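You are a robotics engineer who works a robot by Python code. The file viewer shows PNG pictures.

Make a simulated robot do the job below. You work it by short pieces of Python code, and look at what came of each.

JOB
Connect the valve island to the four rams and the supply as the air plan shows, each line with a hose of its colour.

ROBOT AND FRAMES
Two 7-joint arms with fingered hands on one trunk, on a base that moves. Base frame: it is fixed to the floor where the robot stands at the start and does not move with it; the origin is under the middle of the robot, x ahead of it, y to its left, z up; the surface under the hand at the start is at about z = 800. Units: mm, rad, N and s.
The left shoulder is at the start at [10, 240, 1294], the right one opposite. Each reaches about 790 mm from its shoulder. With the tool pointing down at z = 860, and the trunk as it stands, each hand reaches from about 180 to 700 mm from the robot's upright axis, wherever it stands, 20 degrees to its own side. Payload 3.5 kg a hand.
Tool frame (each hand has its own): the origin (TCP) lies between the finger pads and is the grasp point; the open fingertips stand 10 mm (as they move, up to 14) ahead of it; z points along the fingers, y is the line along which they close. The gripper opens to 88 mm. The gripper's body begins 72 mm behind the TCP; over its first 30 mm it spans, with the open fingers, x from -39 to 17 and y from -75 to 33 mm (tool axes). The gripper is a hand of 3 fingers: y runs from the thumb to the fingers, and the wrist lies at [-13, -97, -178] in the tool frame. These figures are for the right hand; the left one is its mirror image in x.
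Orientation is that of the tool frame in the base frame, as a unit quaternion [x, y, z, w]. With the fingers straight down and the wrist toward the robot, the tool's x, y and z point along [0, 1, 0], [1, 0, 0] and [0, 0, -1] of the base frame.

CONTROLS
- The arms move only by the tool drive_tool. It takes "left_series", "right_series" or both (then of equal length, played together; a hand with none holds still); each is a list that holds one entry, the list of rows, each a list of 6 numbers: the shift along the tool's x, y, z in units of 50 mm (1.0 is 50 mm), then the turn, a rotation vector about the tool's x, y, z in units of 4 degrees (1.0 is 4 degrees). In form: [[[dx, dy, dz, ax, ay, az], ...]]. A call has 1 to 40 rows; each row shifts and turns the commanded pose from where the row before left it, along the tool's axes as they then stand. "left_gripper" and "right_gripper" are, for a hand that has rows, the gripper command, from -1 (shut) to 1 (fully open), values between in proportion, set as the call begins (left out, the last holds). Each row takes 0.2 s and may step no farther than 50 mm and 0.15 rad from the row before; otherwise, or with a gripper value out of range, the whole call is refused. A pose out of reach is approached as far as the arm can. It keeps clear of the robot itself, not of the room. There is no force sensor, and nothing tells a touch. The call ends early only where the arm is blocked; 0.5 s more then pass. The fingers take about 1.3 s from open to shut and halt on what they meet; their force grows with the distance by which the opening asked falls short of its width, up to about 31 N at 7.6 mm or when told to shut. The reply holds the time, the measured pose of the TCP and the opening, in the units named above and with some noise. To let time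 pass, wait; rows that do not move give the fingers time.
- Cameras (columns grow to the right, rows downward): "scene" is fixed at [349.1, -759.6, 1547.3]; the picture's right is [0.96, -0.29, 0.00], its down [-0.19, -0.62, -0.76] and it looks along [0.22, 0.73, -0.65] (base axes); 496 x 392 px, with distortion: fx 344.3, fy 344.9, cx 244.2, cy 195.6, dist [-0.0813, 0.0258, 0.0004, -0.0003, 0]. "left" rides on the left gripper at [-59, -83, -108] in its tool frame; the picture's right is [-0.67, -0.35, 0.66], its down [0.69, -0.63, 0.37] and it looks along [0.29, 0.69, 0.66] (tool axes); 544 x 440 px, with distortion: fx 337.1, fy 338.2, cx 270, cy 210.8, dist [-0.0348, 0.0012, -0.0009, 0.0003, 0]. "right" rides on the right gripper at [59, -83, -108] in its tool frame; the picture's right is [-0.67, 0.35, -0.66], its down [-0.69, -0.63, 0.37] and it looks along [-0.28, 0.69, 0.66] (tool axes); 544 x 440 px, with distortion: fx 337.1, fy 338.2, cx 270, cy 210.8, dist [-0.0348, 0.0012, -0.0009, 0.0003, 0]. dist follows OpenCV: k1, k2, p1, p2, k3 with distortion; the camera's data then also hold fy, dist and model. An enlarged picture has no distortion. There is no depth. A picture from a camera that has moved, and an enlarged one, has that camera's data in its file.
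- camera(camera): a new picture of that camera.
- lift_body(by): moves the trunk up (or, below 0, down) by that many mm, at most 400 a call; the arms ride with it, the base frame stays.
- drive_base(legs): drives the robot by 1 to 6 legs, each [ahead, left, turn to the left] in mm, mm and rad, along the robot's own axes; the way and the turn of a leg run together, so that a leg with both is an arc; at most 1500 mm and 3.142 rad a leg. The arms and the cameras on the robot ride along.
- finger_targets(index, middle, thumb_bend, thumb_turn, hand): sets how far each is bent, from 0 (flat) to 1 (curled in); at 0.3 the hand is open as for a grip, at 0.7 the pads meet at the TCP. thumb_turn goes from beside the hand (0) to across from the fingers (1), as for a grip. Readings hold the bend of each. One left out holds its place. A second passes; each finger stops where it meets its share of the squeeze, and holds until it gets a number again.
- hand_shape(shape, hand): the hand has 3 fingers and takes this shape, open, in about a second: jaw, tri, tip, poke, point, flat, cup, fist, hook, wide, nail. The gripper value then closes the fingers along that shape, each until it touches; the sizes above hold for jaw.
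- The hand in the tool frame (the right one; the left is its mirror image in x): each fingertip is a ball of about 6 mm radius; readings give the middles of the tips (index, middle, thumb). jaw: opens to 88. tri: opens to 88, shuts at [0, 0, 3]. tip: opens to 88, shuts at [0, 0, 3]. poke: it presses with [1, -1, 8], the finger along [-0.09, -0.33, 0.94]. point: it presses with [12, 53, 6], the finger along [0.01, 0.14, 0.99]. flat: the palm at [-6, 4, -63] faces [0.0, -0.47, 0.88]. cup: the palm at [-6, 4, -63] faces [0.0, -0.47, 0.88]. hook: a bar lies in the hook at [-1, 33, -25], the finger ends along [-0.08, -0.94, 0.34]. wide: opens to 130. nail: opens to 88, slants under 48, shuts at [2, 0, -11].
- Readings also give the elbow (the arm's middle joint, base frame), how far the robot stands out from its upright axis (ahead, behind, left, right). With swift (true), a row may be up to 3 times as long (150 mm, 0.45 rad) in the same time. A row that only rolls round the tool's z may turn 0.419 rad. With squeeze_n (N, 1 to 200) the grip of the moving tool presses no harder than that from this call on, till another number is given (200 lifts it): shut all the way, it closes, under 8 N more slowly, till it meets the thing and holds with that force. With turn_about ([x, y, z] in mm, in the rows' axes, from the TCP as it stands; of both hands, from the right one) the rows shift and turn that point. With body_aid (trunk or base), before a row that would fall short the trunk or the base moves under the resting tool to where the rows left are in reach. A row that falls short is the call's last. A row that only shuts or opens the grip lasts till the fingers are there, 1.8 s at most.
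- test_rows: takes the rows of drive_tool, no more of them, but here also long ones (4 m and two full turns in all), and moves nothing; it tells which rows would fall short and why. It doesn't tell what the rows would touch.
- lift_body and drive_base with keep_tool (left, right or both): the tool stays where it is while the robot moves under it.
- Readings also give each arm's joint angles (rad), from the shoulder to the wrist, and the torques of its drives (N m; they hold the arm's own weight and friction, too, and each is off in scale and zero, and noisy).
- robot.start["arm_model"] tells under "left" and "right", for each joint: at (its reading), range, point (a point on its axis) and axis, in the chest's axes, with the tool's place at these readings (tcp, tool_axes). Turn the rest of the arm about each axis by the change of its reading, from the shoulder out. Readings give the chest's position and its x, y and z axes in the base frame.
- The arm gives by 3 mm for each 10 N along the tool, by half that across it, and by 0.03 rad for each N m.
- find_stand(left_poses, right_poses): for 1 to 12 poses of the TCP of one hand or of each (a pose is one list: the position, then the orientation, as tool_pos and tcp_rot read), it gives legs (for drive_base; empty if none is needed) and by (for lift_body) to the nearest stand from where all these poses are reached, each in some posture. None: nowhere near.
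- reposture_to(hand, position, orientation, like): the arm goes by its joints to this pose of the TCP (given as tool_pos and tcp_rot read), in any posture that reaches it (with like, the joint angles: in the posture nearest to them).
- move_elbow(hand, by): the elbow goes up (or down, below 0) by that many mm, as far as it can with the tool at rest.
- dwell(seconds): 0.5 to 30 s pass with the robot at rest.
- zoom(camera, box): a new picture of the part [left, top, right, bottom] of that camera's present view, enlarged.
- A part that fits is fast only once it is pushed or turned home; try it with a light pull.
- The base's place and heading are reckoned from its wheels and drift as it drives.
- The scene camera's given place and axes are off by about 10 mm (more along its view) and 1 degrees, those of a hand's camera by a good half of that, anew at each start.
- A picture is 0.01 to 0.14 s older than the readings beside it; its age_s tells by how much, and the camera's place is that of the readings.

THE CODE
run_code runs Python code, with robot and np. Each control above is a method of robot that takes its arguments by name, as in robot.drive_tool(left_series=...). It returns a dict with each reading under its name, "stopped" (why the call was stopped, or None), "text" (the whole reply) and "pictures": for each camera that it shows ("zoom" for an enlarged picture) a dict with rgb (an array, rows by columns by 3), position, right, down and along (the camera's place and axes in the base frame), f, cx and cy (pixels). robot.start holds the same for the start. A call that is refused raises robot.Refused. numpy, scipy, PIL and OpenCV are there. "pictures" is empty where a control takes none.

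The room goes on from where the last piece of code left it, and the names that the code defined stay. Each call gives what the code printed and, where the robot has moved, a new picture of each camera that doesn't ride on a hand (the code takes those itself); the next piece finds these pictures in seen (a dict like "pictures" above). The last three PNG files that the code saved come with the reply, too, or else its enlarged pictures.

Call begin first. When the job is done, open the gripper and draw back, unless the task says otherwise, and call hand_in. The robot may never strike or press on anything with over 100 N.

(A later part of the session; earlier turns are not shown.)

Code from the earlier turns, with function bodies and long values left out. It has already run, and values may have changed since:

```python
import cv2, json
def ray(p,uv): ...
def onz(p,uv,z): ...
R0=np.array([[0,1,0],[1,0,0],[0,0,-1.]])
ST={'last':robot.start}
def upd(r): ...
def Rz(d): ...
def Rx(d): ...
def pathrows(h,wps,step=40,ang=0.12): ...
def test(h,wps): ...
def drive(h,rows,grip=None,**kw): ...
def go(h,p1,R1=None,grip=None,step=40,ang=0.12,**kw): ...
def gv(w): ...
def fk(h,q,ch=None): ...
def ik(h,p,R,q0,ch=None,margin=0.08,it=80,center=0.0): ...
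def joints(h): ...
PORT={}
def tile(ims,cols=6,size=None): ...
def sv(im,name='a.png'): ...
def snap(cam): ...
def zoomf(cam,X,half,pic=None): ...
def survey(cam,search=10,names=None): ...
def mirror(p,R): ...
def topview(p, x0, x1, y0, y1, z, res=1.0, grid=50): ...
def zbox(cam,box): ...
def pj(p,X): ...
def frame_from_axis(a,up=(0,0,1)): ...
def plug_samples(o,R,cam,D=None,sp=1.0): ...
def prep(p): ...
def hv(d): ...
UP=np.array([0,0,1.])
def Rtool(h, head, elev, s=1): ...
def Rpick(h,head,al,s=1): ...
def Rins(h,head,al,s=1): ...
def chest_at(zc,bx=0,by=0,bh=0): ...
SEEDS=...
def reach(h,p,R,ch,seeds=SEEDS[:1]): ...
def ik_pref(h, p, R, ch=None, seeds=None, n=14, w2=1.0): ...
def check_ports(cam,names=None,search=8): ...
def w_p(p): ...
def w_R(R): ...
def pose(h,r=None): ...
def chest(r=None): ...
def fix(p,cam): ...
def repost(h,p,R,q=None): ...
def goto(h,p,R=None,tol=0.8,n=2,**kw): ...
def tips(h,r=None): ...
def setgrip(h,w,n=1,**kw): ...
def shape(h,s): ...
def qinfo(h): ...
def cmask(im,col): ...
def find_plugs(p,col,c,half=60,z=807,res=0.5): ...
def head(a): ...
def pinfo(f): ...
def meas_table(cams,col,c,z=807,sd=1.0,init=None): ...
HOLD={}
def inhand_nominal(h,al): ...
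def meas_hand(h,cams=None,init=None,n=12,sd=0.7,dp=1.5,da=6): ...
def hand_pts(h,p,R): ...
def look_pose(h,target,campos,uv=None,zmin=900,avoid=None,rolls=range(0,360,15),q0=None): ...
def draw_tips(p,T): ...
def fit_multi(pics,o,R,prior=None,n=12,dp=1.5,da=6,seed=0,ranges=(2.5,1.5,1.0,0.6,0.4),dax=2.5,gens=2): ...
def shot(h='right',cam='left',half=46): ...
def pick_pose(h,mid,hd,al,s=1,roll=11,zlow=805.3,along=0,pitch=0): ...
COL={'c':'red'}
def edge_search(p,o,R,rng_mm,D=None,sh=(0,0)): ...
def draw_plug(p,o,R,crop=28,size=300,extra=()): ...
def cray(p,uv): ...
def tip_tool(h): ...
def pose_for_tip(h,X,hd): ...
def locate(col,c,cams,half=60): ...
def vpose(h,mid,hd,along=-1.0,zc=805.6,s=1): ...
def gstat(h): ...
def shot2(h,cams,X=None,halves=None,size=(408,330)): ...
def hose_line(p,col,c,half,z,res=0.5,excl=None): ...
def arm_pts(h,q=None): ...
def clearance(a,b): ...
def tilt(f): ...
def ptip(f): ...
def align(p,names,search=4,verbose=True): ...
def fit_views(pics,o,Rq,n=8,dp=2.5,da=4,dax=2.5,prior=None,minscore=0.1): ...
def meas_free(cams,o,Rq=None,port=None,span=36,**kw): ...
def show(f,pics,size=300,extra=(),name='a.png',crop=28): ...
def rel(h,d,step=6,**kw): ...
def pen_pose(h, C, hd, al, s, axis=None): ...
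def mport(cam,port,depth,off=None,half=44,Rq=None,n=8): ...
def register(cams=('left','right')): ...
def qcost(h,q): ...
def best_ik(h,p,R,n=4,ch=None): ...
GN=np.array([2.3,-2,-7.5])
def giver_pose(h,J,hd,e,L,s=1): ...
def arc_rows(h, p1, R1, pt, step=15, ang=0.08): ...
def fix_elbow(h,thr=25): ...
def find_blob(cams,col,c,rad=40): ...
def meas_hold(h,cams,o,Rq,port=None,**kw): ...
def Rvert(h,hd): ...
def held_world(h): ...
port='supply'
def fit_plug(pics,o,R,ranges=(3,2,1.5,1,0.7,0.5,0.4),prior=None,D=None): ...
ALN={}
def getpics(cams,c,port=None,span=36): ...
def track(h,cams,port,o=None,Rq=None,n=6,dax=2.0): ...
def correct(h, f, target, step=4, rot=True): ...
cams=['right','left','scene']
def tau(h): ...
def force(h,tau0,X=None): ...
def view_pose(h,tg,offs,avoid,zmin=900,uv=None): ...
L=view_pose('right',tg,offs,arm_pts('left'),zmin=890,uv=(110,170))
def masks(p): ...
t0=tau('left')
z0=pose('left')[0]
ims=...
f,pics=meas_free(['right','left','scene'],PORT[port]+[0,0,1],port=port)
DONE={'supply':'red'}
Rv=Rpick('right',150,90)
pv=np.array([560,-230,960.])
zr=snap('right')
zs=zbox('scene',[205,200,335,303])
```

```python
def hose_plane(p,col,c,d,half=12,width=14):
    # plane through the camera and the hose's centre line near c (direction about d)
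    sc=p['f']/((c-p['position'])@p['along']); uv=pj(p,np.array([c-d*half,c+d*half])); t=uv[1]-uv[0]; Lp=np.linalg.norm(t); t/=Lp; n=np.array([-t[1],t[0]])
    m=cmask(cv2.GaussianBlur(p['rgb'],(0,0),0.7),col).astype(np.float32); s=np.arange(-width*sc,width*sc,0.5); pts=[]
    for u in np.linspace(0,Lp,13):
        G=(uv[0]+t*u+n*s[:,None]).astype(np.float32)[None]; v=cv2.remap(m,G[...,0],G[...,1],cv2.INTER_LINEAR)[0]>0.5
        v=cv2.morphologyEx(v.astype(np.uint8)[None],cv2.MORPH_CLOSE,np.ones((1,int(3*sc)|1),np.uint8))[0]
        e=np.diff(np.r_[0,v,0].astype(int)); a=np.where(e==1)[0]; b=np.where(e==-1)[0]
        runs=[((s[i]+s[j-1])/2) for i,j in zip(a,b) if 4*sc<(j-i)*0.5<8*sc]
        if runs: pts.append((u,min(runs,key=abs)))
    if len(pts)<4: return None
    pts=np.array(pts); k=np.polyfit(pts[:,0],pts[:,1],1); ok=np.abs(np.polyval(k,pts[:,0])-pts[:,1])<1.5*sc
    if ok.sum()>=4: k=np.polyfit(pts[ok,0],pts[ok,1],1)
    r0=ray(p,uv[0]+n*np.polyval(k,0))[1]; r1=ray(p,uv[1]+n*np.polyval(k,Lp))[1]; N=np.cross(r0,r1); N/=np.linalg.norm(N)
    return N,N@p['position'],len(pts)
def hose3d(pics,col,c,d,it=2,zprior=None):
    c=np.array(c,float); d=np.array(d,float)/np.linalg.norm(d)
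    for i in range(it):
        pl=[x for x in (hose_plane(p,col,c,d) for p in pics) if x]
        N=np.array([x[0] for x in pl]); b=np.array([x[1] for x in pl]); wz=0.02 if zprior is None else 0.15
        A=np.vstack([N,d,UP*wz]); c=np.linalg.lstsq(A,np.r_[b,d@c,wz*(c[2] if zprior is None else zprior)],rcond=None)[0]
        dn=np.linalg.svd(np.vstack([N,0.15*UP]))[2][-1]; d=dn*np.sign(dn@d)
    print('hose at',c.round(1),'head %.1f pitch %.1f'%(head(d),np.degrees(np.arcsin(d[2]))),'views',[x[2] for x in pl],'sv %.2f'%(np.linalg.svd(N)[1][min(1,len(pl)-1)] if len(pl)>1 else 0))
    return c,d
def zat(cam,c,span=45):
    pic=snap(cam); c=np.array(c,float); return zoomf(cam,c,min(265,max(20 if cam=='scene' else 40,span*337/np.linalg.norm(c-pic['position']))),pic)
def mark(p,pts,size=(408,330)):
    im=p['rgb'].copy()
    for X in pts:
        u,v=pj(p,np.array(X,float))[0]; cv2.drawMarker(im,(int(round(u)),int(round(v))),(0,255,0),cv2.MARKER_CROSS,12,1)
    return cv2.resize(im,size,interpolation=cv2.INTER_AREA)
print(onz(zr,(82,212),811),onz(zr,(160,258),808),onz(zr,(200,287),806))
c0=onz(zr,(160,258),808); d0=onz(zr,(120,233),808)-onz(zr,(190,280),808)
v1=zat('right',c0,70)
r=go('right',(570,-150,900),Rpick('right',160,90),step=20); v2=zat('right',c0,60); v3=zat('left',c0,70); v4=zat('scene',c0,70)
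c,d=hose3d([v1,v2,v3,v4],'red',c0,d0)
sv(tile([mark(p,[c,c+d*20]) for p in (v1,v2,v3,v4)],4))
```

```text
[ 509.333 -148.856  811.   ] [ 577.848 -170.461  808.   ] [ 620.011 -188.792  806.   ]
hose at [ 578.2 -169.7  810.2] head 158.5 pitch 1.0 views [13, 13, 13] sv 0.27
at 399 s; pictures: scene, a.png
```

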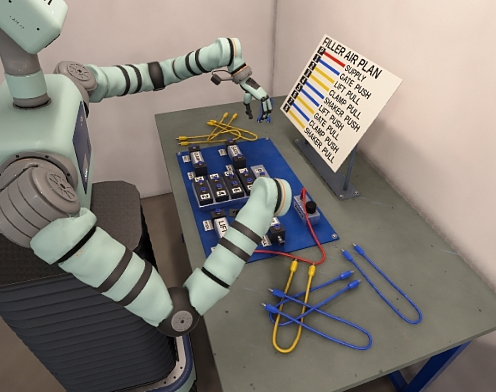

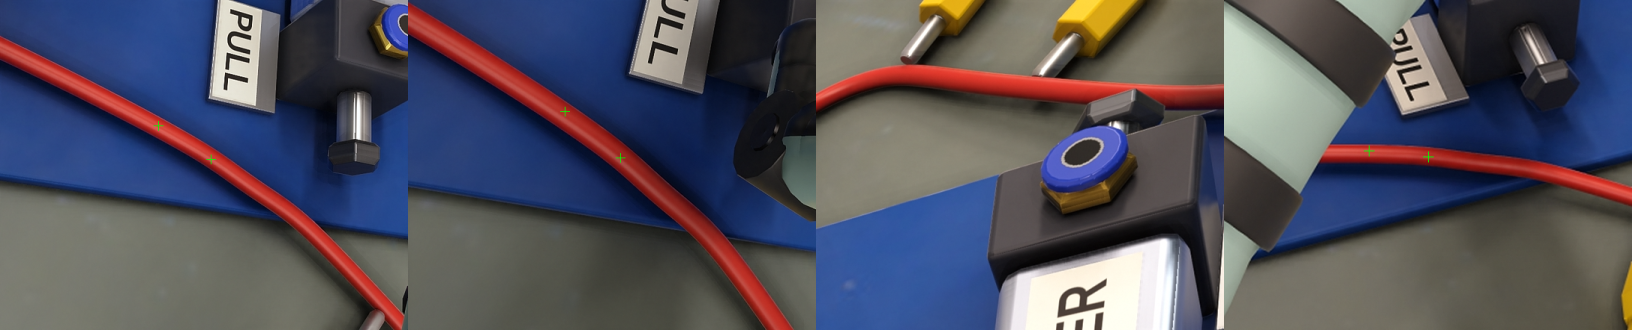

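```python
def hand_pts(h,p,R,kind='jaw'):
    sx=1 if h=='right' else -1
    if kind=='nail': F=[[2,0,-10,8],[0,28,-17,11],[0,-28,-15,11],[-6,40,-40,14],[0,-42,-42,15]]
    else: F=[[-2,0,3,12],[-2,27,-13,14],[0,-27,-13,10],[-2,38,-42,16],[0,-42,-42,15]]
    P=np.array(F+[[-5,22,-72,21],[-8,-25,-88,28],[-13,-62,-130,44],[-13,-97,-178,50],[59,-83,-108,22]],float); P[:,0]*=sx
    return p+P[:,:3]@R.T,P[:,3]
def arm_pts(h,q=None,kind='jaw',ch=None):
    q=joints(h) if q is None else q; p,R,pts,_=fk(h,q,ch); P,rad=hand_pts(h,p,R,kind)
    A=np.array([pts[3]+(pts[5]-pts[3])*t for t in (0,0.25,0.5,0.75)]+[pts[1]+(pts[3]-pts[1])*t for t in (0.33,0.66)])
    return np.vstack([P,A]),np.r_[rad,[62,52,48,48,58,58]]
def other(h): return 'left' if h=='right' else 'right'
BOX=[(459,501,-146,-10,846),(599,641,-141,-5,846),(447,489,214,350,846),(587,629,218,354,846),(425,680,45,165,850),(718,758,-105,-15,846),(724,754,-86,-56,872),(400,790,-185,395,805),(360,1100,-560,760,800)]
def env_clear(P,rad,skip=None):
    m=1e9
    for x0,x1,y0,y1,z1 in BOX:
        d=np.sqrt(np.maximum(np.maximum(x0-P[:,0],P[:,0]-x1),0)**2+np.maximum(np.maximum(y0-P[:,1],P[:,1]-y1),0)**2+np.maximum(P[:,2]-z1,0)**2)-rad; m=min(m,d.min())
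    for n,c in PORT.items():
        if n==skip: continue
        top=c[2]+(31 if n in DONE else 0); d=np.sqrt(np.maximum(np.hypot(P[:,0]-c[0],P[:,1]-c[1])-8,0)**2+np.maximum(P[:,2]-top,0)**2)-rad; m=min(m,d.min())
    return m
def plan_fixed(port,g,L,hgs,hts,als=(40,50,60),ss=(1,-1),es=(0,),ch=None,top=8):
    t=other(g); J=PORT[port]+[0,0,39]; G={};T={}
    for hg in hgs:
        for s in ss:
          for e in es:
            R=Rtool(g,hg,e,-s); sx=1 if g=='right' else -1; p=J+[0,0,L]-R@(GN*[sx,1,1]); b=best_ik(g,p,R,ch=ch)
            if b: A=arm_pts(g,b[1],'nail',ch); G[hg,s,e]=(b,A,env_clear(A[0]-[0,0,8],A[1],port))
    for ht in hts:
        for al in als:
            for s in (1,-1):
                p,R=pen_pose(t,J-[0,0,12],ht,al,s); b=best_ik(t,p,R,ch=ch)
                if b: A=arm_pts(t,b[1],'jaw',ch); T[ht,al,s]=(b,A,env_clear(A[0][1:]-[0,0,12],A[1][1:],port))
    res=[(round(clearance(a[1],b[1])),round(a[2]),round(b[2]),kg,kt,round(float(a[0][0]),2),round(float(b[0][0]),2)) for kg,a in G.items() for kt,b in T.items()]
    res.sort(key=lambda a:-min(a[0],25)/12-min(a[1],20)/15-min(a[2],10)/10+a[5]*0.7+a[6]*0.7)
    for x in res[:top]: print(x)
    return res
for L_ in (52,70):
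    print('L',L_); plan_fixed('P','right',L_,range(-20,141,20),range(-140,41,20),top=6)
```

```text
L 52
(29, 35, 22, (80, -1, 0), (-100, 50, -1), 0.36, 0.12)
(29, 24, 22, (60, -1, 0), (-120, 50, -1), 0.37, 0.12)
(35, 35, 19, (80, -1, 0), (-100, 60, -1), 0.36, 0.14)
(29, 24, 19, (60, -1, 0), (-100, 60, -1), 0.37, 0.14)
(29, 35, 19, (80, -1, 0), (-120, 60, -1), 0.36, 0.17)
(35, 24, 19, (60, -1, 0), (-120, 60, -1), 0.37, 0.17)
L 70
(33, 41, 24, (60, -1, 0), (-120, 40, -1), 0.34, 0.09)
(25, 50, 24, (80, -1, 0), (-120, 40, -1), 0.34, 0.09)
(25, 41, 23, (60, -1, 0), (-100, 40, -1), 0.34, 0.11)
(33, 50, 23, (80, -1, 0), (-100, 40, -1), 0.34, 0.11)
(41, 41, 22, (60, -1, 0), (-120, 50, -1), 0.34, 0.12)
(35, 41, 22, (60, -1, 0), (-100, 50, -1), 0.34, 0.12)
at 399 s; pictures: none, as the robot has not moved
```

```python
def nail_pose(h,c,d,s,zoff=0):
    R=Rtool(h,head(d),90,s); return np.array(c,float)+[0,0,zoff]-R@np.array([2.2*(1 if h=='right' else -1),0,-7.3]),R
for s in (1,-1):
    for dl in (10,20):
        pg,Rp=nail_pose('right',c+d*dl,d,s); S=ik_pref('right',pg,Rp,n=12,seeds=[SEEDS[0],[0.8,0.3,-0.5,1.5,0.5,-2.2,2.5]]); P_,rad=hand_pts('right',pg,Rp,'nail')
        print(s,dl,[(round(x[0],2),x[1].round(2)) for x in S[:2]],env_clear(P_[1:],rad[1:]),[round(env_clear(P_[i:i+1],rad[i:i+1])) for i in range(6)])
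plan_fixed('P','right',55,range(-40,141,20),range(-160,61,20),ss=(1,),top=6);
```

```text
1 10 [(np.float64(0.1), array([ 0.59,  0.58, -0.53,  1.6 ,  1.49, -1.38, -0.22])), (np.float64(0.1), array([ 0.58,  0.58, -0.52,  1.6 ,  1.48, -1.38, -0.22]))] -6.147987097917849 [0, 4, 4, -6, 30, 13]
1 20 [(np.float64(0.1), array([ 0.57,  0.59, -0.54,  1.65,  1.47, -1.38, -0.19])), (np.float64(0.1), array([ 0.56,  0.58, -0.53,  1.65,  1.47, -1.38, -0.19]))] 2.9101048810094703 [0, 4, 3, 3, 29, 17]
-1 10 [] 1.7961217623825405 [0, 5, 2, 27, 2, 48]
-1 20 [] 2.2514297267847496 [0, 4, 2, 26, 11, 42]
(27, 22, 19, (0, 1, 0), (-120, 60, -1), 0.3, 0.17)
(27, 19, 19, (20, 1, 0), (-100, 60, -1), 0.5, 0.14)
(29, 19, 19, (20, 1, 0), (-120, 60, -1), 0.5, 0.17)
(26, 19, 21, (20, 1, 0), (-140, 50, -1), 0.5, 0.47)
(19, 22, 19, (0, 1, 0), (-100, 60, -1), 0.3, 0.14)
(26, 32, 24, (60, 1, 0), (-120, 40, -1), 1.07, 0.09)
at 399 s; pictures: none, as the robot has not moved
```

```python
c2,d2=hose3d([v1,v2,v4],'red',c+d*20,d)
def pinch(h,c,d,s,surf,w=16,press=1.0,sq=7,pre=35):
    pg,Rp=nail_pose(h,c,d,s); pg[2]=max(pg[2],surf-3.3-press) if c[2]-surf>5.5 else surf-3.3-press
    if ST['last'][h+'_shape']!='nail': shape(h,'nail')
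    goto(h,pg+[0,0,pre],Rp,grip=gv(w),n=1); goto(h,pg+[0,0,8],Rp,step=10,tol=0.7); p=pose(h)[0]; rel(h,[0,0,pg[2]-p[2]],step=3)
    print('tips',tips(h)[[0,2]].round(1).tolist()); setgrip(h,0,n=2,squeeze_n=sq); print(gstat(h))
pinch('right',c2,d2,1,805)
ims=[]; shot2('right',['right'],halves=[80])
rel('right',[0,0,5],step=2.5); rel('right',-d2*[25,25,0]+[0,-22,4],step=6); print(gstat('right')); shot2('right',['right'],halves=[230])
sv(tile(ims,3))
```

```text
hose at [ 559.2 -163.2  810.4] head 163.2 pitch 0.6 views [13, 13, 13] sv 0.28
tips [[563.3, -150.2, 811.9], [553.8, -177.2, 812.9]]
w 0.6 tips [[3.1, 5.9, -7.8], [-6.8, -3.4, -39.4], [1.7, -10.3, -10.3]] gap -0.4
w 0.9 tips [[3.2, 4.6, -9.8], [-6.7, -2.1, -49.2], [1.6, -9.1, -11.4]] gap -1.7
at 408 s; pictures: scene, a.png
```

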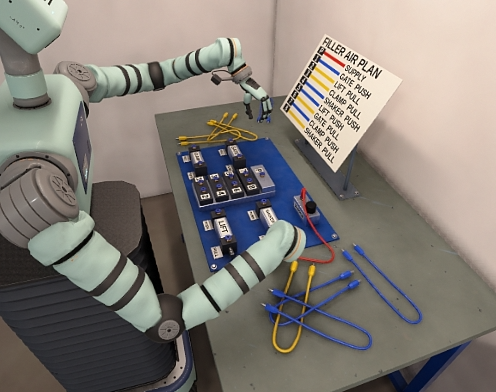

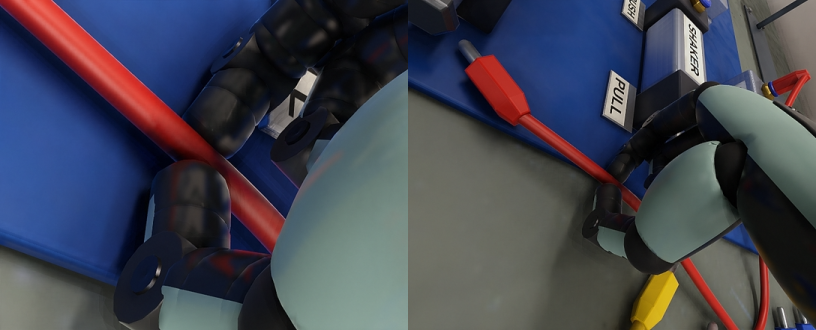

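```python
ims=[]
def sshot(box=(150,90,400,330),size=(422,330)): ims.append(cv2.resize(zbox('scene',box)['rgb'],size,interpolation=cv2.INTER_AREA))
r=go('left',(620,290,1060),Rz(-40)@R0)
port='P'; Rg=Rtool('right',10,0,-1); Lh=55
pg=PORT[port]+[0,0,44+Lh+45]-Rg@GN
p,R=pose('right'); wps=[(p+[0,0,150],R),((610,-60,1020),Rtool('right',0,50,-1)),(pg,Rg)]
print(test('right',wps))
for w in wps:
    r=go('right',w[0],w[1],step=15,ang=0.08); print(gstat('right'),qinfo('right')); sshot()
ims.append(cv2.resize(snap('right')['rgb'],(408,330))); sv(tile(ims,4))
```

```text
every row is in reach
right fingertips at the last pose, as now bent (base frame): [[647.0, 114.0, 1004.0], [610.0, 101.0, 1014.0], [649.0, 100.0, 1005.0]]
w 0.9 tips [[3.2, 4.6, -9.8], [-6.7, -2.1, -49.2], [1.6, -9.1, -11.4]] gap -1.7 right q [ 0.75  0.58 -0.22  1.73  1.87 -1.98  0.08] margin 0.78 elbow [345.1, -408.3, 998.1]
w 0.9 tips [[3.2, 4.6, -9.8], [-6.7, -2.1, -49.2], [1.6, -9.1, -11.4]] gap -1.7 right q [ 0.81  0.29 -0.36  1.96  1.23 -1.75 -0.34] margin 0.55 elbow [360.7, -323.7, 976.0]
w 1.0 tips [[3.2, 4.6, -9.8], [-6.7, -2.1, -49.2], [1.6, -9.1, -11.4]] gap -1.7 right q [ 0.8   0.08 -0.76  1.51  0.03 -0.44 -0.85] margin 0.48 elbow [348.6, -252.1, 957.0]
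at 419 s; pictures: scene, a.png
```

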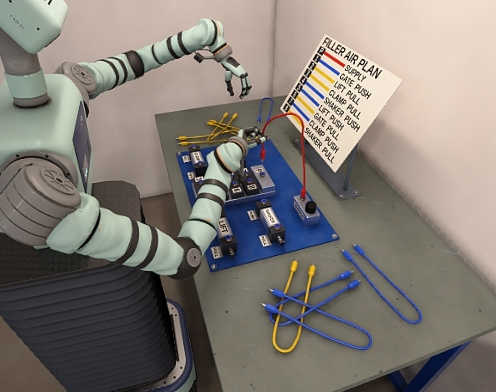

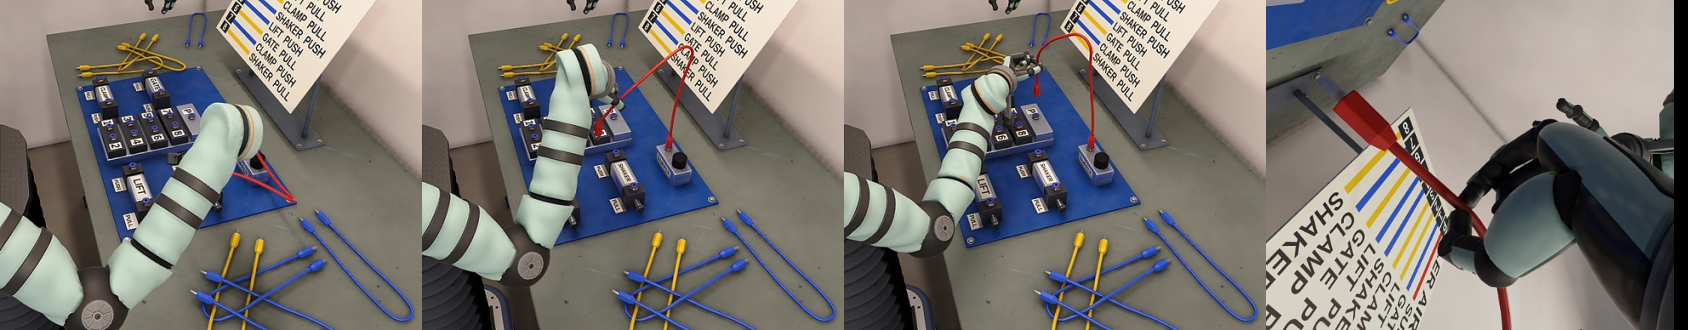

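```python
Jt=PORT[port]+[0,0,39]
pl_,Rl=pen_pose('left',Jt-[0,0,12],-115,55,-1); pre=pl_-hv(-115)*75+[0,0,25]
print(test('left',[(pre,Rl)])); r=go('left',pre,Rl,grip=gv(24),step=25); fix_elbow('left'); print(qinfo('left'),clearance(arm_pts('left'),arm_pts('right',kind='nail')))
p,R=pose('right'); c0=p+R@(GN+[Lh+17,0,0])
c,e=find_blob(['right','left','scene'],'red',c0,rad=30); print(c,e)
f,pics=meas_free(['right','left','scene'],c-[0,0,12],port=port,da=6); show(f,pics); sv(np.hstack([snap('left')['rgb'],snap('right')['rgb']]),'b.png')
```

```text
every row is in reach
left fingertips at the last pose, as now bent (base frame): [[698.0, 167.0, 918.0], [702.0, 174.0, 907.0], [668.0, 184.0, 914.0]]
left q [ 0.9   0.65 -0.34  0.81  2.3  -1.52  0.16] margin 0.56 elbow [368.0, 335.4, 1040.9] 83.98982775654808
[651.673 104.559 934.034] [np.float64(1.5997734102060013), np.float64(0.9182988520057007), np.float64(0.954284480356039)]
left aligned [ 0.2 -0.3  0.3]; scene aligned [-0.1  0.1  0.1]; 
 shoulder [652.1 105.3 921.3] tilt [0.4 0. ] score [0.53 0.51 0.5 ] shift 1.1 tip-port [-0.8 -2.5 46.6]
at 422 s; pictures: scene, a.png, b.png
```

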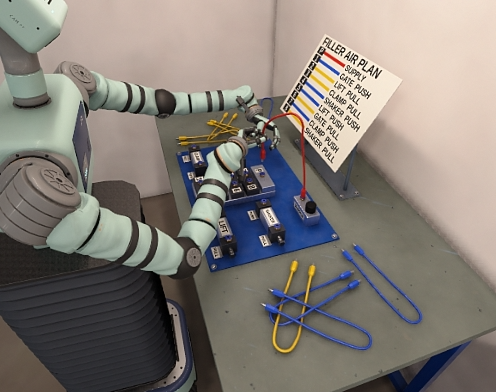

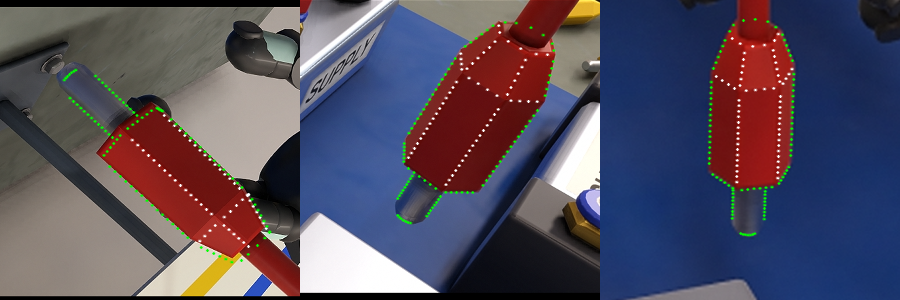

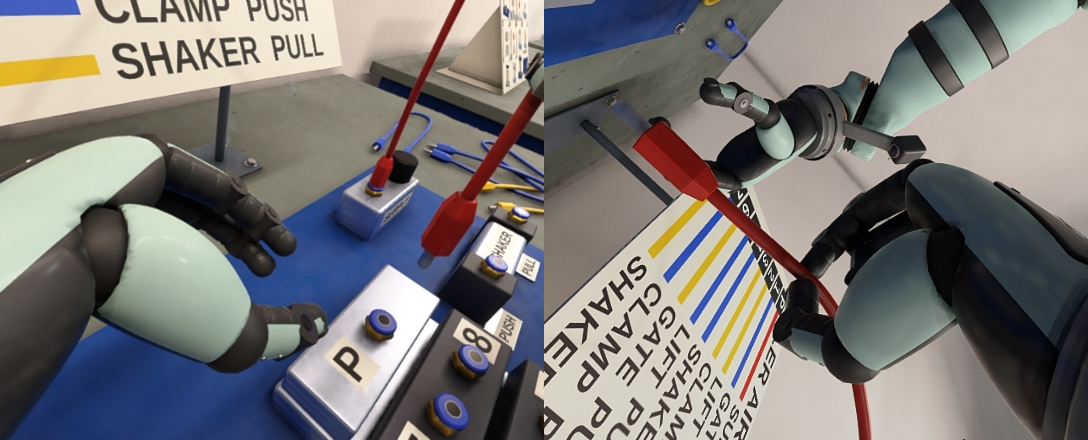

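```python
def sethold(h,f): p,R=pose(h); HOLD[h]=(R.T@(f[0]-p),R.T@f[1])
def track(h,cams,port,o=None,Rq=None,n=6,dax=2.0,views=False):
    ALN['moving']=h
    if o is None: o,Rq=held_world(h)
    pics=getpics(cams,o-4*Rq[:,2],port)
    f=fit_views(pics,o,Rq,n=5) if views else fit_multi(pics,o,Rq,n=n,dp=1.0,da=3,dax=dax,gens=2,ranges=(2,1.2,0.7,0.4))
    sethold(h,f); print('tip-port %s tilt %s score %s shift %.1f z %.1f'%((ptip(f)-PORT[port]).round(1),tilt(f),f[2].round(2),np.abs(f[3]).max(),pose(h)[0][2]))
    return f,pics
sethold('right',f); ims=[]
correct('right',f,PORT[port]+[0,0,12],step=6,rot=False); f,pics=track('right',cams,port,views=True)
correct('right',f,PORT[port]+[0,0,2.5],step=3,rot=False); f,pics=track('right',cams,port,views=True); ims+=[draw_plug(p,f[0],f[1],extra=[PORT[port]]) for p in pics]
e=PORT[port]-ptip(f); e[2]=0; rel('right',e+[0,0,-1],step=3); t0=tau('right'); rel('right',[0,0,-5],step=1.7); print(force('right',t0).round(1))
f,pics=track('right',cams,port,views=True); ims+=[draw_plug(p,f[0],f[1],extra=[PORT[port]]) for p in pics]
sv(tile(ims,3))
```

```text
right aligned [0.2 0.5 1.4]; left aligned [ 0.4 -0.3  0.4]; scene aligned [-0.1  0.2  0.1]; tip-port [ 0.9 -0.2 11.8] tilt [-0.5 -0. ] score [0.5  0.5  0.54] shift 0.1 z 973.6
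right aligned [-0.5  0.6  0.4]; tip-port [-0.5 -0.9  2.4] tilt [0.2 0.3] score [0.5  0.48 0.54] shift 0.1 z 963.6
[ 0.8 -0.1  0.9]
tip-port [ 0.1  0.2 -2.5] tilt [-1.1  4.3] score [0.43 0.49 0.45] shift 1.0 z 959.1
at 427 s; pictures: scene, a.png
```

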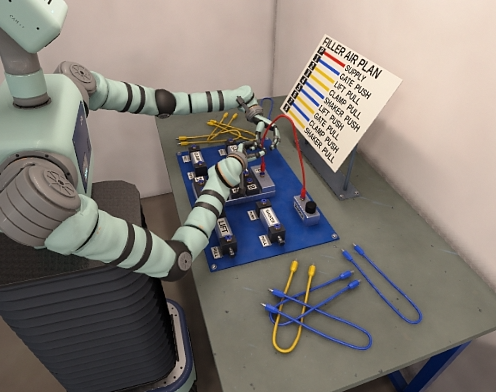

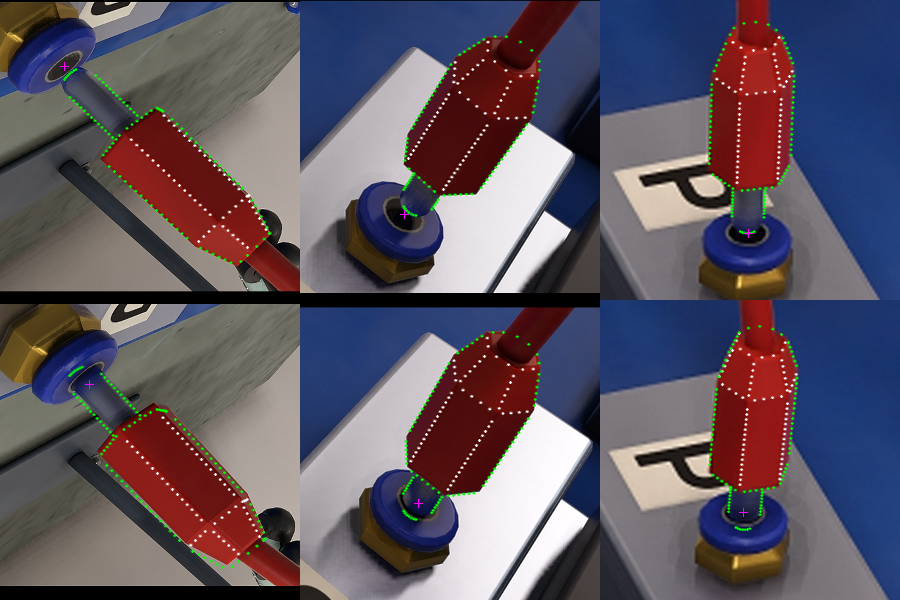

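```python
def rel2(ds,n,**kw):
    a={}
    for h,d in ds.items():
        v=pose(h)[1].T@np.array(d,float)/n/50; a[h+'_series']=[[[float(v[0]),float(v[1]),float(v[2]),0,0,0]]*n]
    r=upd(robot.drive_tool(**a,**kw))
    if r['stopped']: print('STOPPED',r['stopped'])
    return r
C=PORT[port]+[0,0,11.3+19]; Cn=f[0]-19*f[1][:,2]
pl_,Rl=pen_pose('left',(C+Cn)/2,-115,55,-1)
print('clear',clearance(arm_pts('left',ik('left',pl_,Rl,joints('left'))[0]),arm_pts('right',kind='nail')))
r=goto('left',pl_-hv(-115)*25+[0,0,4],Rl,step=15,n=1); r=goto('left',pl_,Rl,step=6,tol=0.7); print((tips('left')-C).round(1))
ims=[]
def pshot(port,cams,size=(371,300),dz=14,span=34):
    for cam in cams: ims.append(cv2.resize(zat(cam,PORT[port]+[0,0,dz],span)['rgb'],size,interpolation=cv2.INTER_AREA))
pshot(port,['right','scene'])
r=setgrip('left',7,n=3,squeeze_n=16); print(gstat('left')); pshot(port,['right','scene'])
sv(tile(ims,4))
```

```text
clear 21.10362695595581
[[ 16.6 -12.2   3.6]
 [ 20.4  -4.3  -7.9]
 [-14.3   6.1  -0.6]]
w 10.6 tips [[-6.1, 10.9, 2.8], [8.9, 10.5, 2.0], [0.2, -9.2, 2.5]] gap 7.9
at 433 s; pictures: scene, a.png
```

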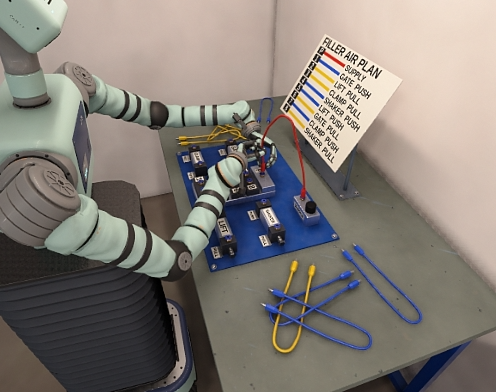

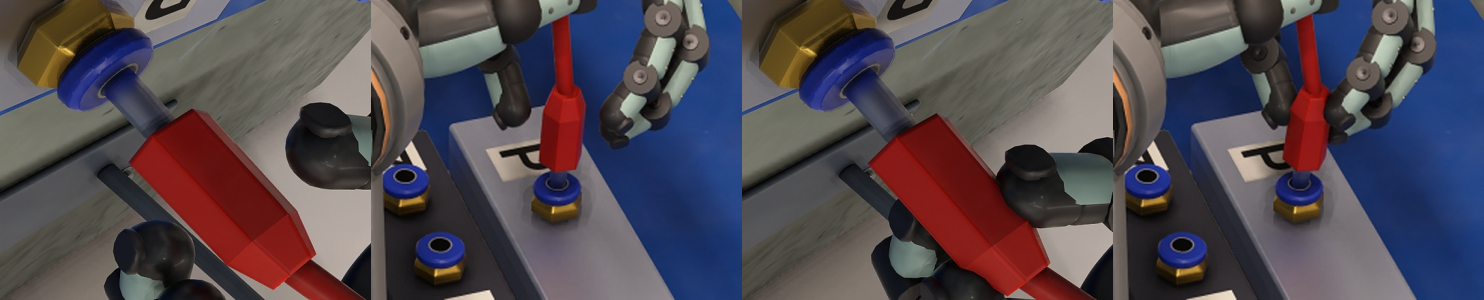

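```python
def seated(cams,port,Rq,depth=2.6,n=8):
    ALN['moving']=None
    o=PORT[port]-[0,0,depth]-13.8*Rq[:,2]; pics=getpics(cams,o-4*Rq[:,2]); 
    pr=[(np.array([1,0,0.]),PORT[port][0],2.5),(np.array([0,1,0.]),PORT[port][1],2.5)]
    f=fit_multi(pics,o,Rq,prior=pr,n=n,dp=0.8,da=4,dax=2.5,gens=2,ranges=(2,1.2,0.7,0.4)); print('tip-port %s tilt %s score %s'%((ptip(f)-PORT[port]).round(1),tilt(f),f[2].round(2))); return f,pics
ims=[]
f,pics=seated(['right','scene','left'],port,f[1]); ims+=[draw_plug(p,f[0],f[1]) for p in pics[:2]]
sh=f[1][:,2]*33; sh[2]=0; sh=np.clip(sh,-4,4); print(sh)
t0=tau('left'); z0=pose('left')[0]
rel2({'left':sh+[0,0,-1],'right':sh*0.5},2)
for k in range(5):
    rel2({'left':[0,0,-4],'right':[0,0,-2.3]},2); F=force('left',t0); print((pose('left')[0]-z0).round(1),F.round(1),gstat('left'))
    if F[2]>24: break
pshot(port,['right','scene']); sv(tile(ims,4))
```

```text
tip-port [ 0.1  0.9 -3. ] tilt [-3.2  6.2] score [0.4  0.38 0.17]
[-1.825  3.546  0.   ]
[-1.5  3.2 -3.7] [ 1.2 -0.9  3.9] w 10.6 tips [[-5.0, 10.5, 2.7], [8.3, 10.0, 3.4], [-0.2, -8.3, 1.7]] gap 6.6
[-2.9  2.7 -5.4] [ 1.1 -0.7  6.3] w 10.6 tips [[-5.0, 10.5, 2.7], [7.8, 9.3, 3.0], [-0.5, -9.2, 1.8]] gap 7.1
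[-3.2  3.7 -8. ] [ 1.2 -0.3 10.1] w 10.7 tips [[-5.0, 10.5, 2.7], [7.8, 9.3, 3.0], [-1.4, -8.9, 2.6]] gap 6.8
[ -2.2   3.6 -11.5] [-0.2  1.3 10.3] w 10.5 tips [[-5.0, 10.5, 2.7], [8.6, 9.7, 1.9], [-1.4, -8.9, 2.6]] gap 7.0
[ -1.    3.  -14.6] [-0.1  1.8 11.9] w 10.5 tips [[-6.2, 11.3, 2.7], [7.4, 9.8, 1.6], [-1.4, -9.6, 1.6]] gap 8.1
at 439 s; pictures: scene, a.png
```

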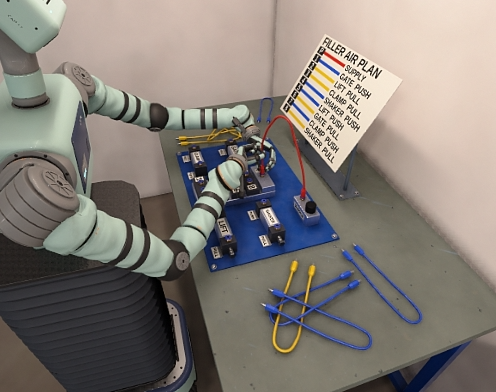

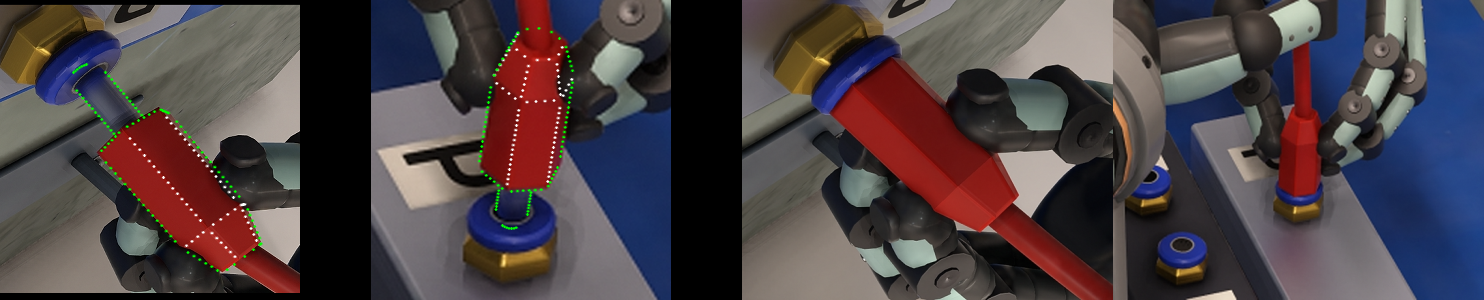

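```python
ims=[]
rel('left',[0,0,-3],step=1.5); print('push',force('left',t0).round(1))
rel('left',[0,0,16],step=2.5); print('pull',force('left',t0).round(1),(pose('left')[0]-z0).round(1)); pshot(port,['right'])
rel('left',[0,0,-4],step=2.5)
setgrip('left',24,n=3); p,R=pose('left'); go('left',p-R[:,2]*60+[0,0,10],step=12)
setgrip('right',24,n=3); p,R=pose('right'); go('right',p-R[:,2]*45+[0,0,10],step=10)
f,pics=seated(['right','scene','left'],port,frame_from_axis((0,0,-1),f[1][:,1]),depth=13.8); ims+=[draw_plug(p,f[0],f[1]) for p in pics]
DONE['P']='red'; sv(tile(ims,4))
```

```text
push [-0.4  1.5 14.4]
pull [ 0.3 -1.  -7.9] [-2.4  2.1 -8. ]
tip-port [  0.5   0.4 -14.3] tilt [0.6 0.1] score [0.43 0.43 0.35]
at 449 s; pictures: scene, a.png
```

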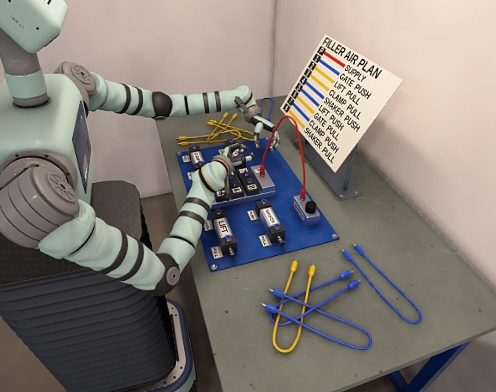

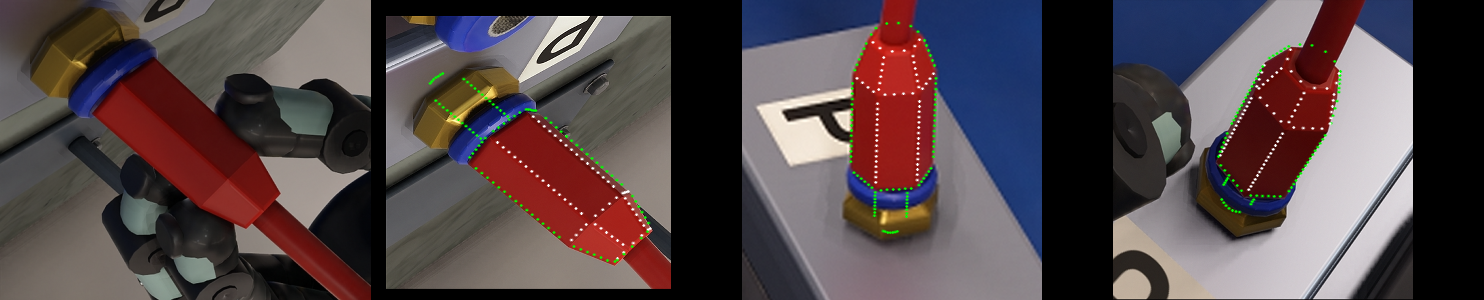

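```python
p,R=pose('right'); r=drive('right',pathrows('right',[(p+[-60,-30,70],R),((520,-150,1060),Rtool('right',10,60,-1)),((520,-280,1060),Rpick('right',130,90))],step=25)); fix_elbow('right'); print(qinfo('right'))
p,R=pose('left'); r=drive('left',pathrows('left',[(p+[-30,60,60],R),((520,330,1060),Rz(-40)@R0)],step=25)); fix_elbow('left'); print(qinfo('left'))
sv(tile([zbox('scene',[170,80,400,262])['rgb'],snap('left')['rgb'],snap('right')['rgb']],3,(450,360)))
```

```text
right q [ 0.68  1.26 -0.22  2.19  1.91 -1.61  0.7 ] margin 0.33 elbow [272.8, -544.8, 1126.8]
left q [ 0.31  1.41  0.13  1.94  2.14 -1.55  0.22] margin 0.57 elbow [196.3, 498.3, 1143.2]
at 458 s; pictures: scene, a.png
```

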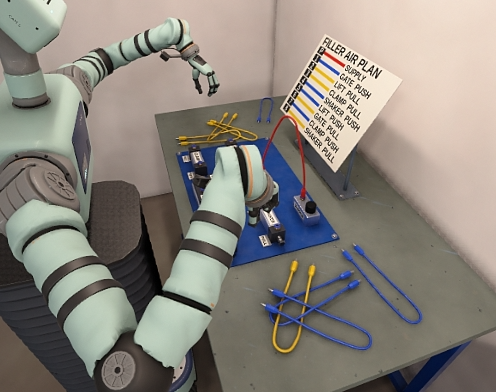

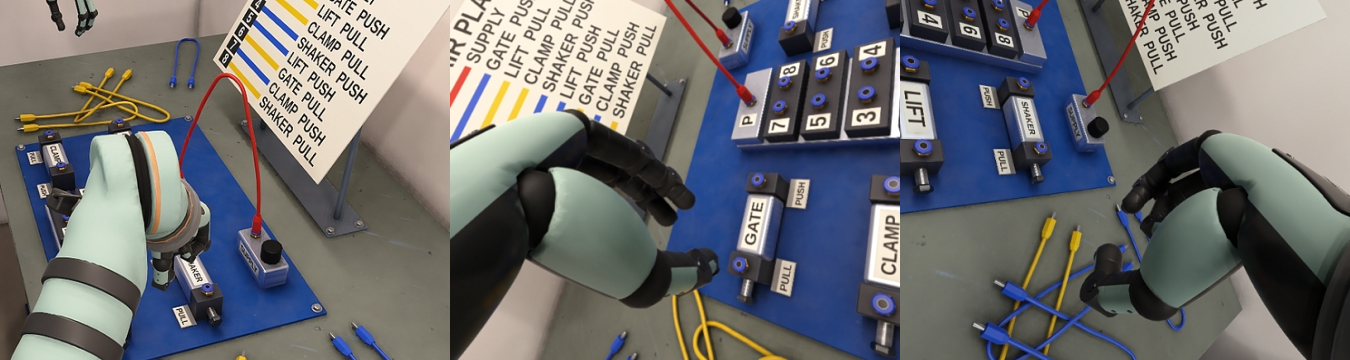

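```python
COL['c']='blue'
r=go('right',(560,-430,960),Rz(20)@R0@Rx(15)); fix_elbow('right'); print(qinfo('right'))
v1=zat('right',(630,-340,806),130); sv(topview(v1,490,790,-470,-200,807,0.4,grid=25),'a.png')
```

```text
right q [ 0.54  1.29 -0.28  1.78  1.82 -1.65  0.59] margin 0.74 elbow [245.1, -552.6, 1111.5]
at 460 s; pictures: scene, a.png
```

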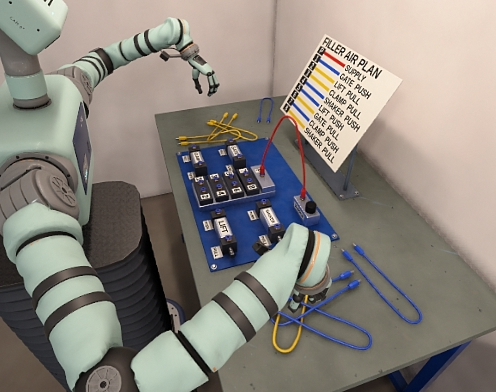

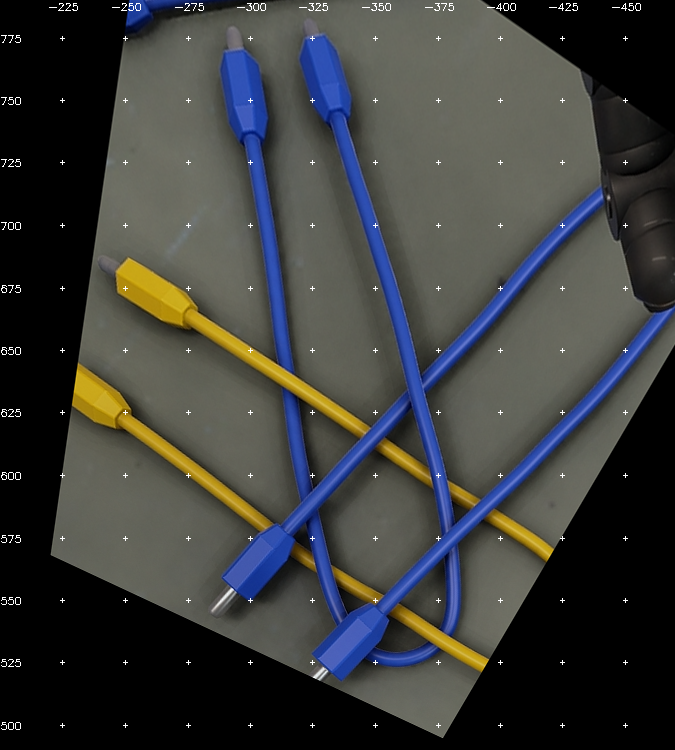

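```python
r=go('right',(690,-510,900),Rz(-30)@R0); print(qinfo('right'))
v1=zat('right',(712,-476,803),60); v2=zat('scene',(712,-476,803),60)
sv(tile([topview(v,650,770,-540,-420,803,0.3,grid=20) for v in (v1,v2)],2))
```

```text
right q [ 0.73  0.99 -0.4   1.29  1.06 -1.41  1.17] margin 1.22 elbow [312.5, -499.9, 1065.2]
at 463 s; pictures: scene, a.png
```

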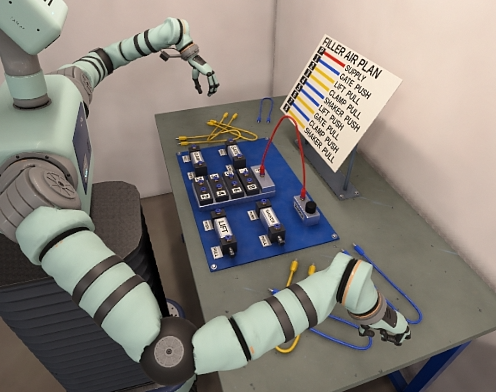

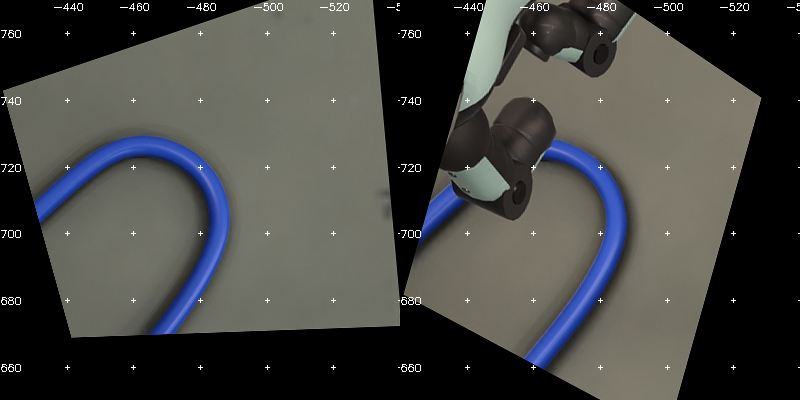

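```python
pinch('right',np.array([720.3,-478.8,803.]),hv(45),1,800)
ims=[]; shot2('right',['right'],halves=[80])
p,R=pose('right'); rel('right',[0,0,16],step=5); print(gstat('right'))
for w in [(705,-465,890),(670,-430,990),(620,-380,1090)]:
    r=go('right',w,R,step=12); print(gstat('right')); sshot((200,170,470,392))
sv(tile(ims,4)); print(qinfo('right'))
```

```text
tips [[729.9, -489.0, 807.0], [708.8, -468.5, 808.7]]
w 0.0 tips [[3.2, 5.1, -10.2], [-7.2, -3.4, -42.0], [1.6, -9.2, -11.2]] gap -2.0
w 0.0 tips [[3.2, 5.1, -10.2], [-7.0, -1.7, -48.7], [1.6, -9.2, -11.2]] gap -1.1
w 0.0 tips [[3.2, 5.1, -10.2], [-7.0, -1.7, -48.7], [1.6, -9.2, -11.2]] gap -1.1
w 0.0 tips [[3.2, 5.1, -10.2], [-7.0, -1.7, -48.7], [1.6, -9.2, -11.2]] gap -1.1
w 0.0 tips [[3.2, 5.1, -10.2], [-7.0, -1.7, -48.7], [1.6, -9.2, -11.2]] gap -1.1
right q [ 1.08  1.11 -0.51  1.84  1.85 -2.58  2.41] margin 0.28 elbow [350.4, -499.2, 1148.2]
at 478 s; pictures: scene, a.png
```

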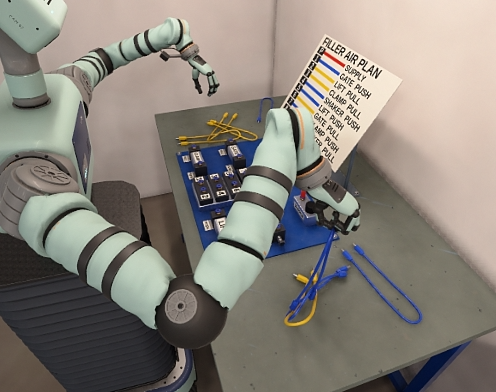

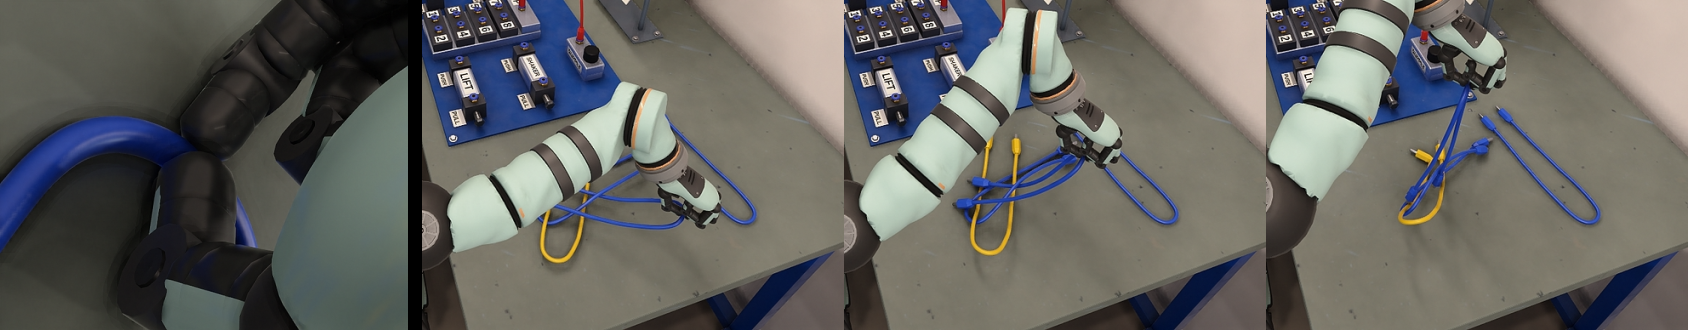

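```python
zs=zbox('scene',[270,230,370,335]); zr=snap('right'); zl=snap('left')
sv(cv2.resize(zs['rgb'],None,fx=1.6,fy=1.6,interpolation=cv2.INTER_CUBIC),'a.png'); sv(np.hstack([zr['rgb'],zl['rgb']]),'b.png')
```

```text
at 478 s; pictures: a.png, b.png
```

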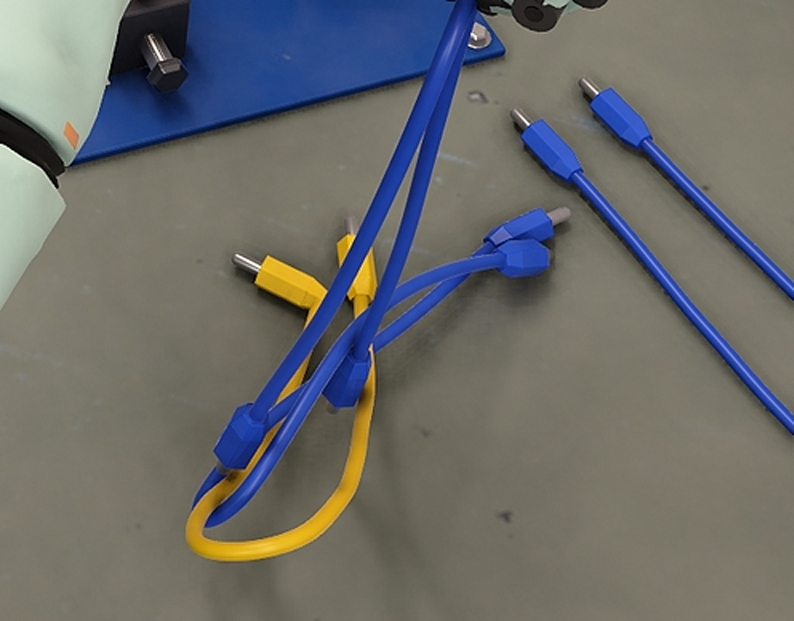

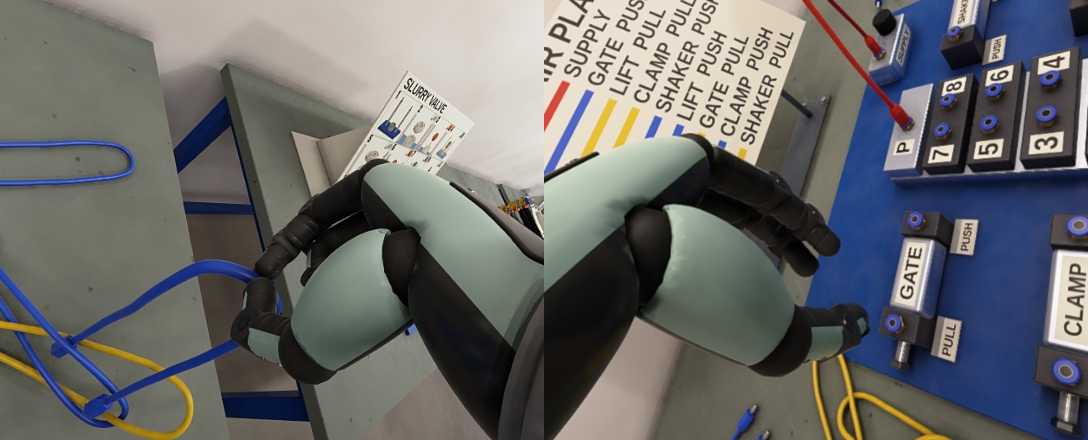

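```python
ims=[]
p,R=pose('right'); R2=R@Rx(-30); print(R2[:,2])
for w in [((635,-395,1110),R@Rx(-20)),((635,-395,1150),R@Rx(-35))]:
    print(test('right',[w]).split('\n')[0]); r=go('right',w[0],w[1],step=8,ang=0.05); upd(robot.dwell(seconds=1)); print(gstat('right')); sshot((250,200,400,350)); ims.append(cv2.resize(snap('right')['rgb'],(408,330)))
sv(tile(ims,4)); print(qinfo('right'))
```

```text
[ 0.358 -0.356 -0.863]
every row is in reach
w 0.0 tips [[3.2, 5.1, -10.2], [-7.0, -1.7, -48.7], [1.6, -9.2, -11.2]] gap -1.1
every row is in reach
w 0.0 tips [[3.2, 5.1, -10.2], [-7.0, -1.7, -48.7], [1.6, -9.2, -11.2]] gap -1.1
right q [ 1.11  1.18 -0.69  2.08  1.27 -2.53  2.4 ] margin 0.33 elbow [341.0, -509.1, 1161.2]
at 485 s; pictures: scene, a.png
```

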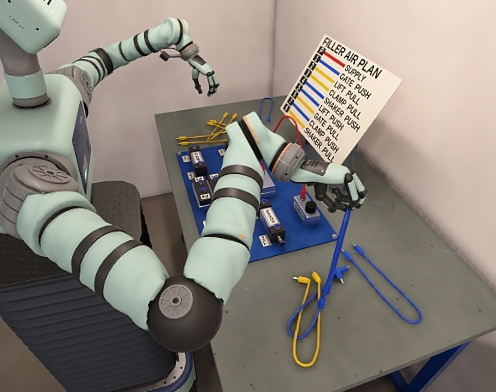

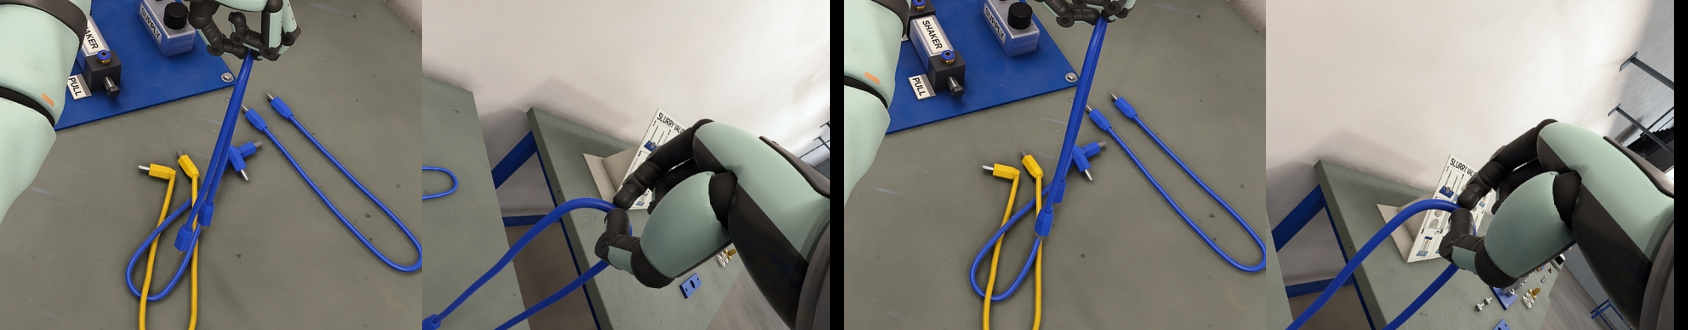

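```python
p,R=pose('right')
wps=[((540,-300,1200),Rz(30)@R),((500,-100,1200),Rz(60)@R)]
print(test('right',wps))
r=drive('right',pathrows('right',wps,step=15,ang=0.06)); print(gstat('right'),qinfo('right'))
zs=zbox('scene',[265,245,385,380]); sv(zs['rgb'],'a.png'); sv(topview(zs,480,900,-560,-190,806,0.6),'b.png')
```

```text
right hand would fall short: row 3, 4 (row 3: joint 4, 6 at its end (1 is at the shoulder); short by 97.0 mm and 0.244 rad; the last pose is in reach with the trunk moved by -50.0 mm; with body_aid the robot looks for a place from which the rows are in reach)
right fingertips at the last pose, as now bent (base frame): [[497.0, -96.0, 1209.0], [473.0, -113.0, 1237.0], [486.0, -100.0, 1202.0]]
w 0.0 tips [[2.9, 4.6, -9.1], [-7.0, -1.7, -48.7], [1.6, -9.2, -11.2]] gap -1.4 right q [ 0.96  0.9  -0.15  2.51  1.67 -2.85  2.2 ] margin 0.00 elbow [362.5, -472.2, 1093.5]
at 489 s; pictures: scene, a.png, b.png
```

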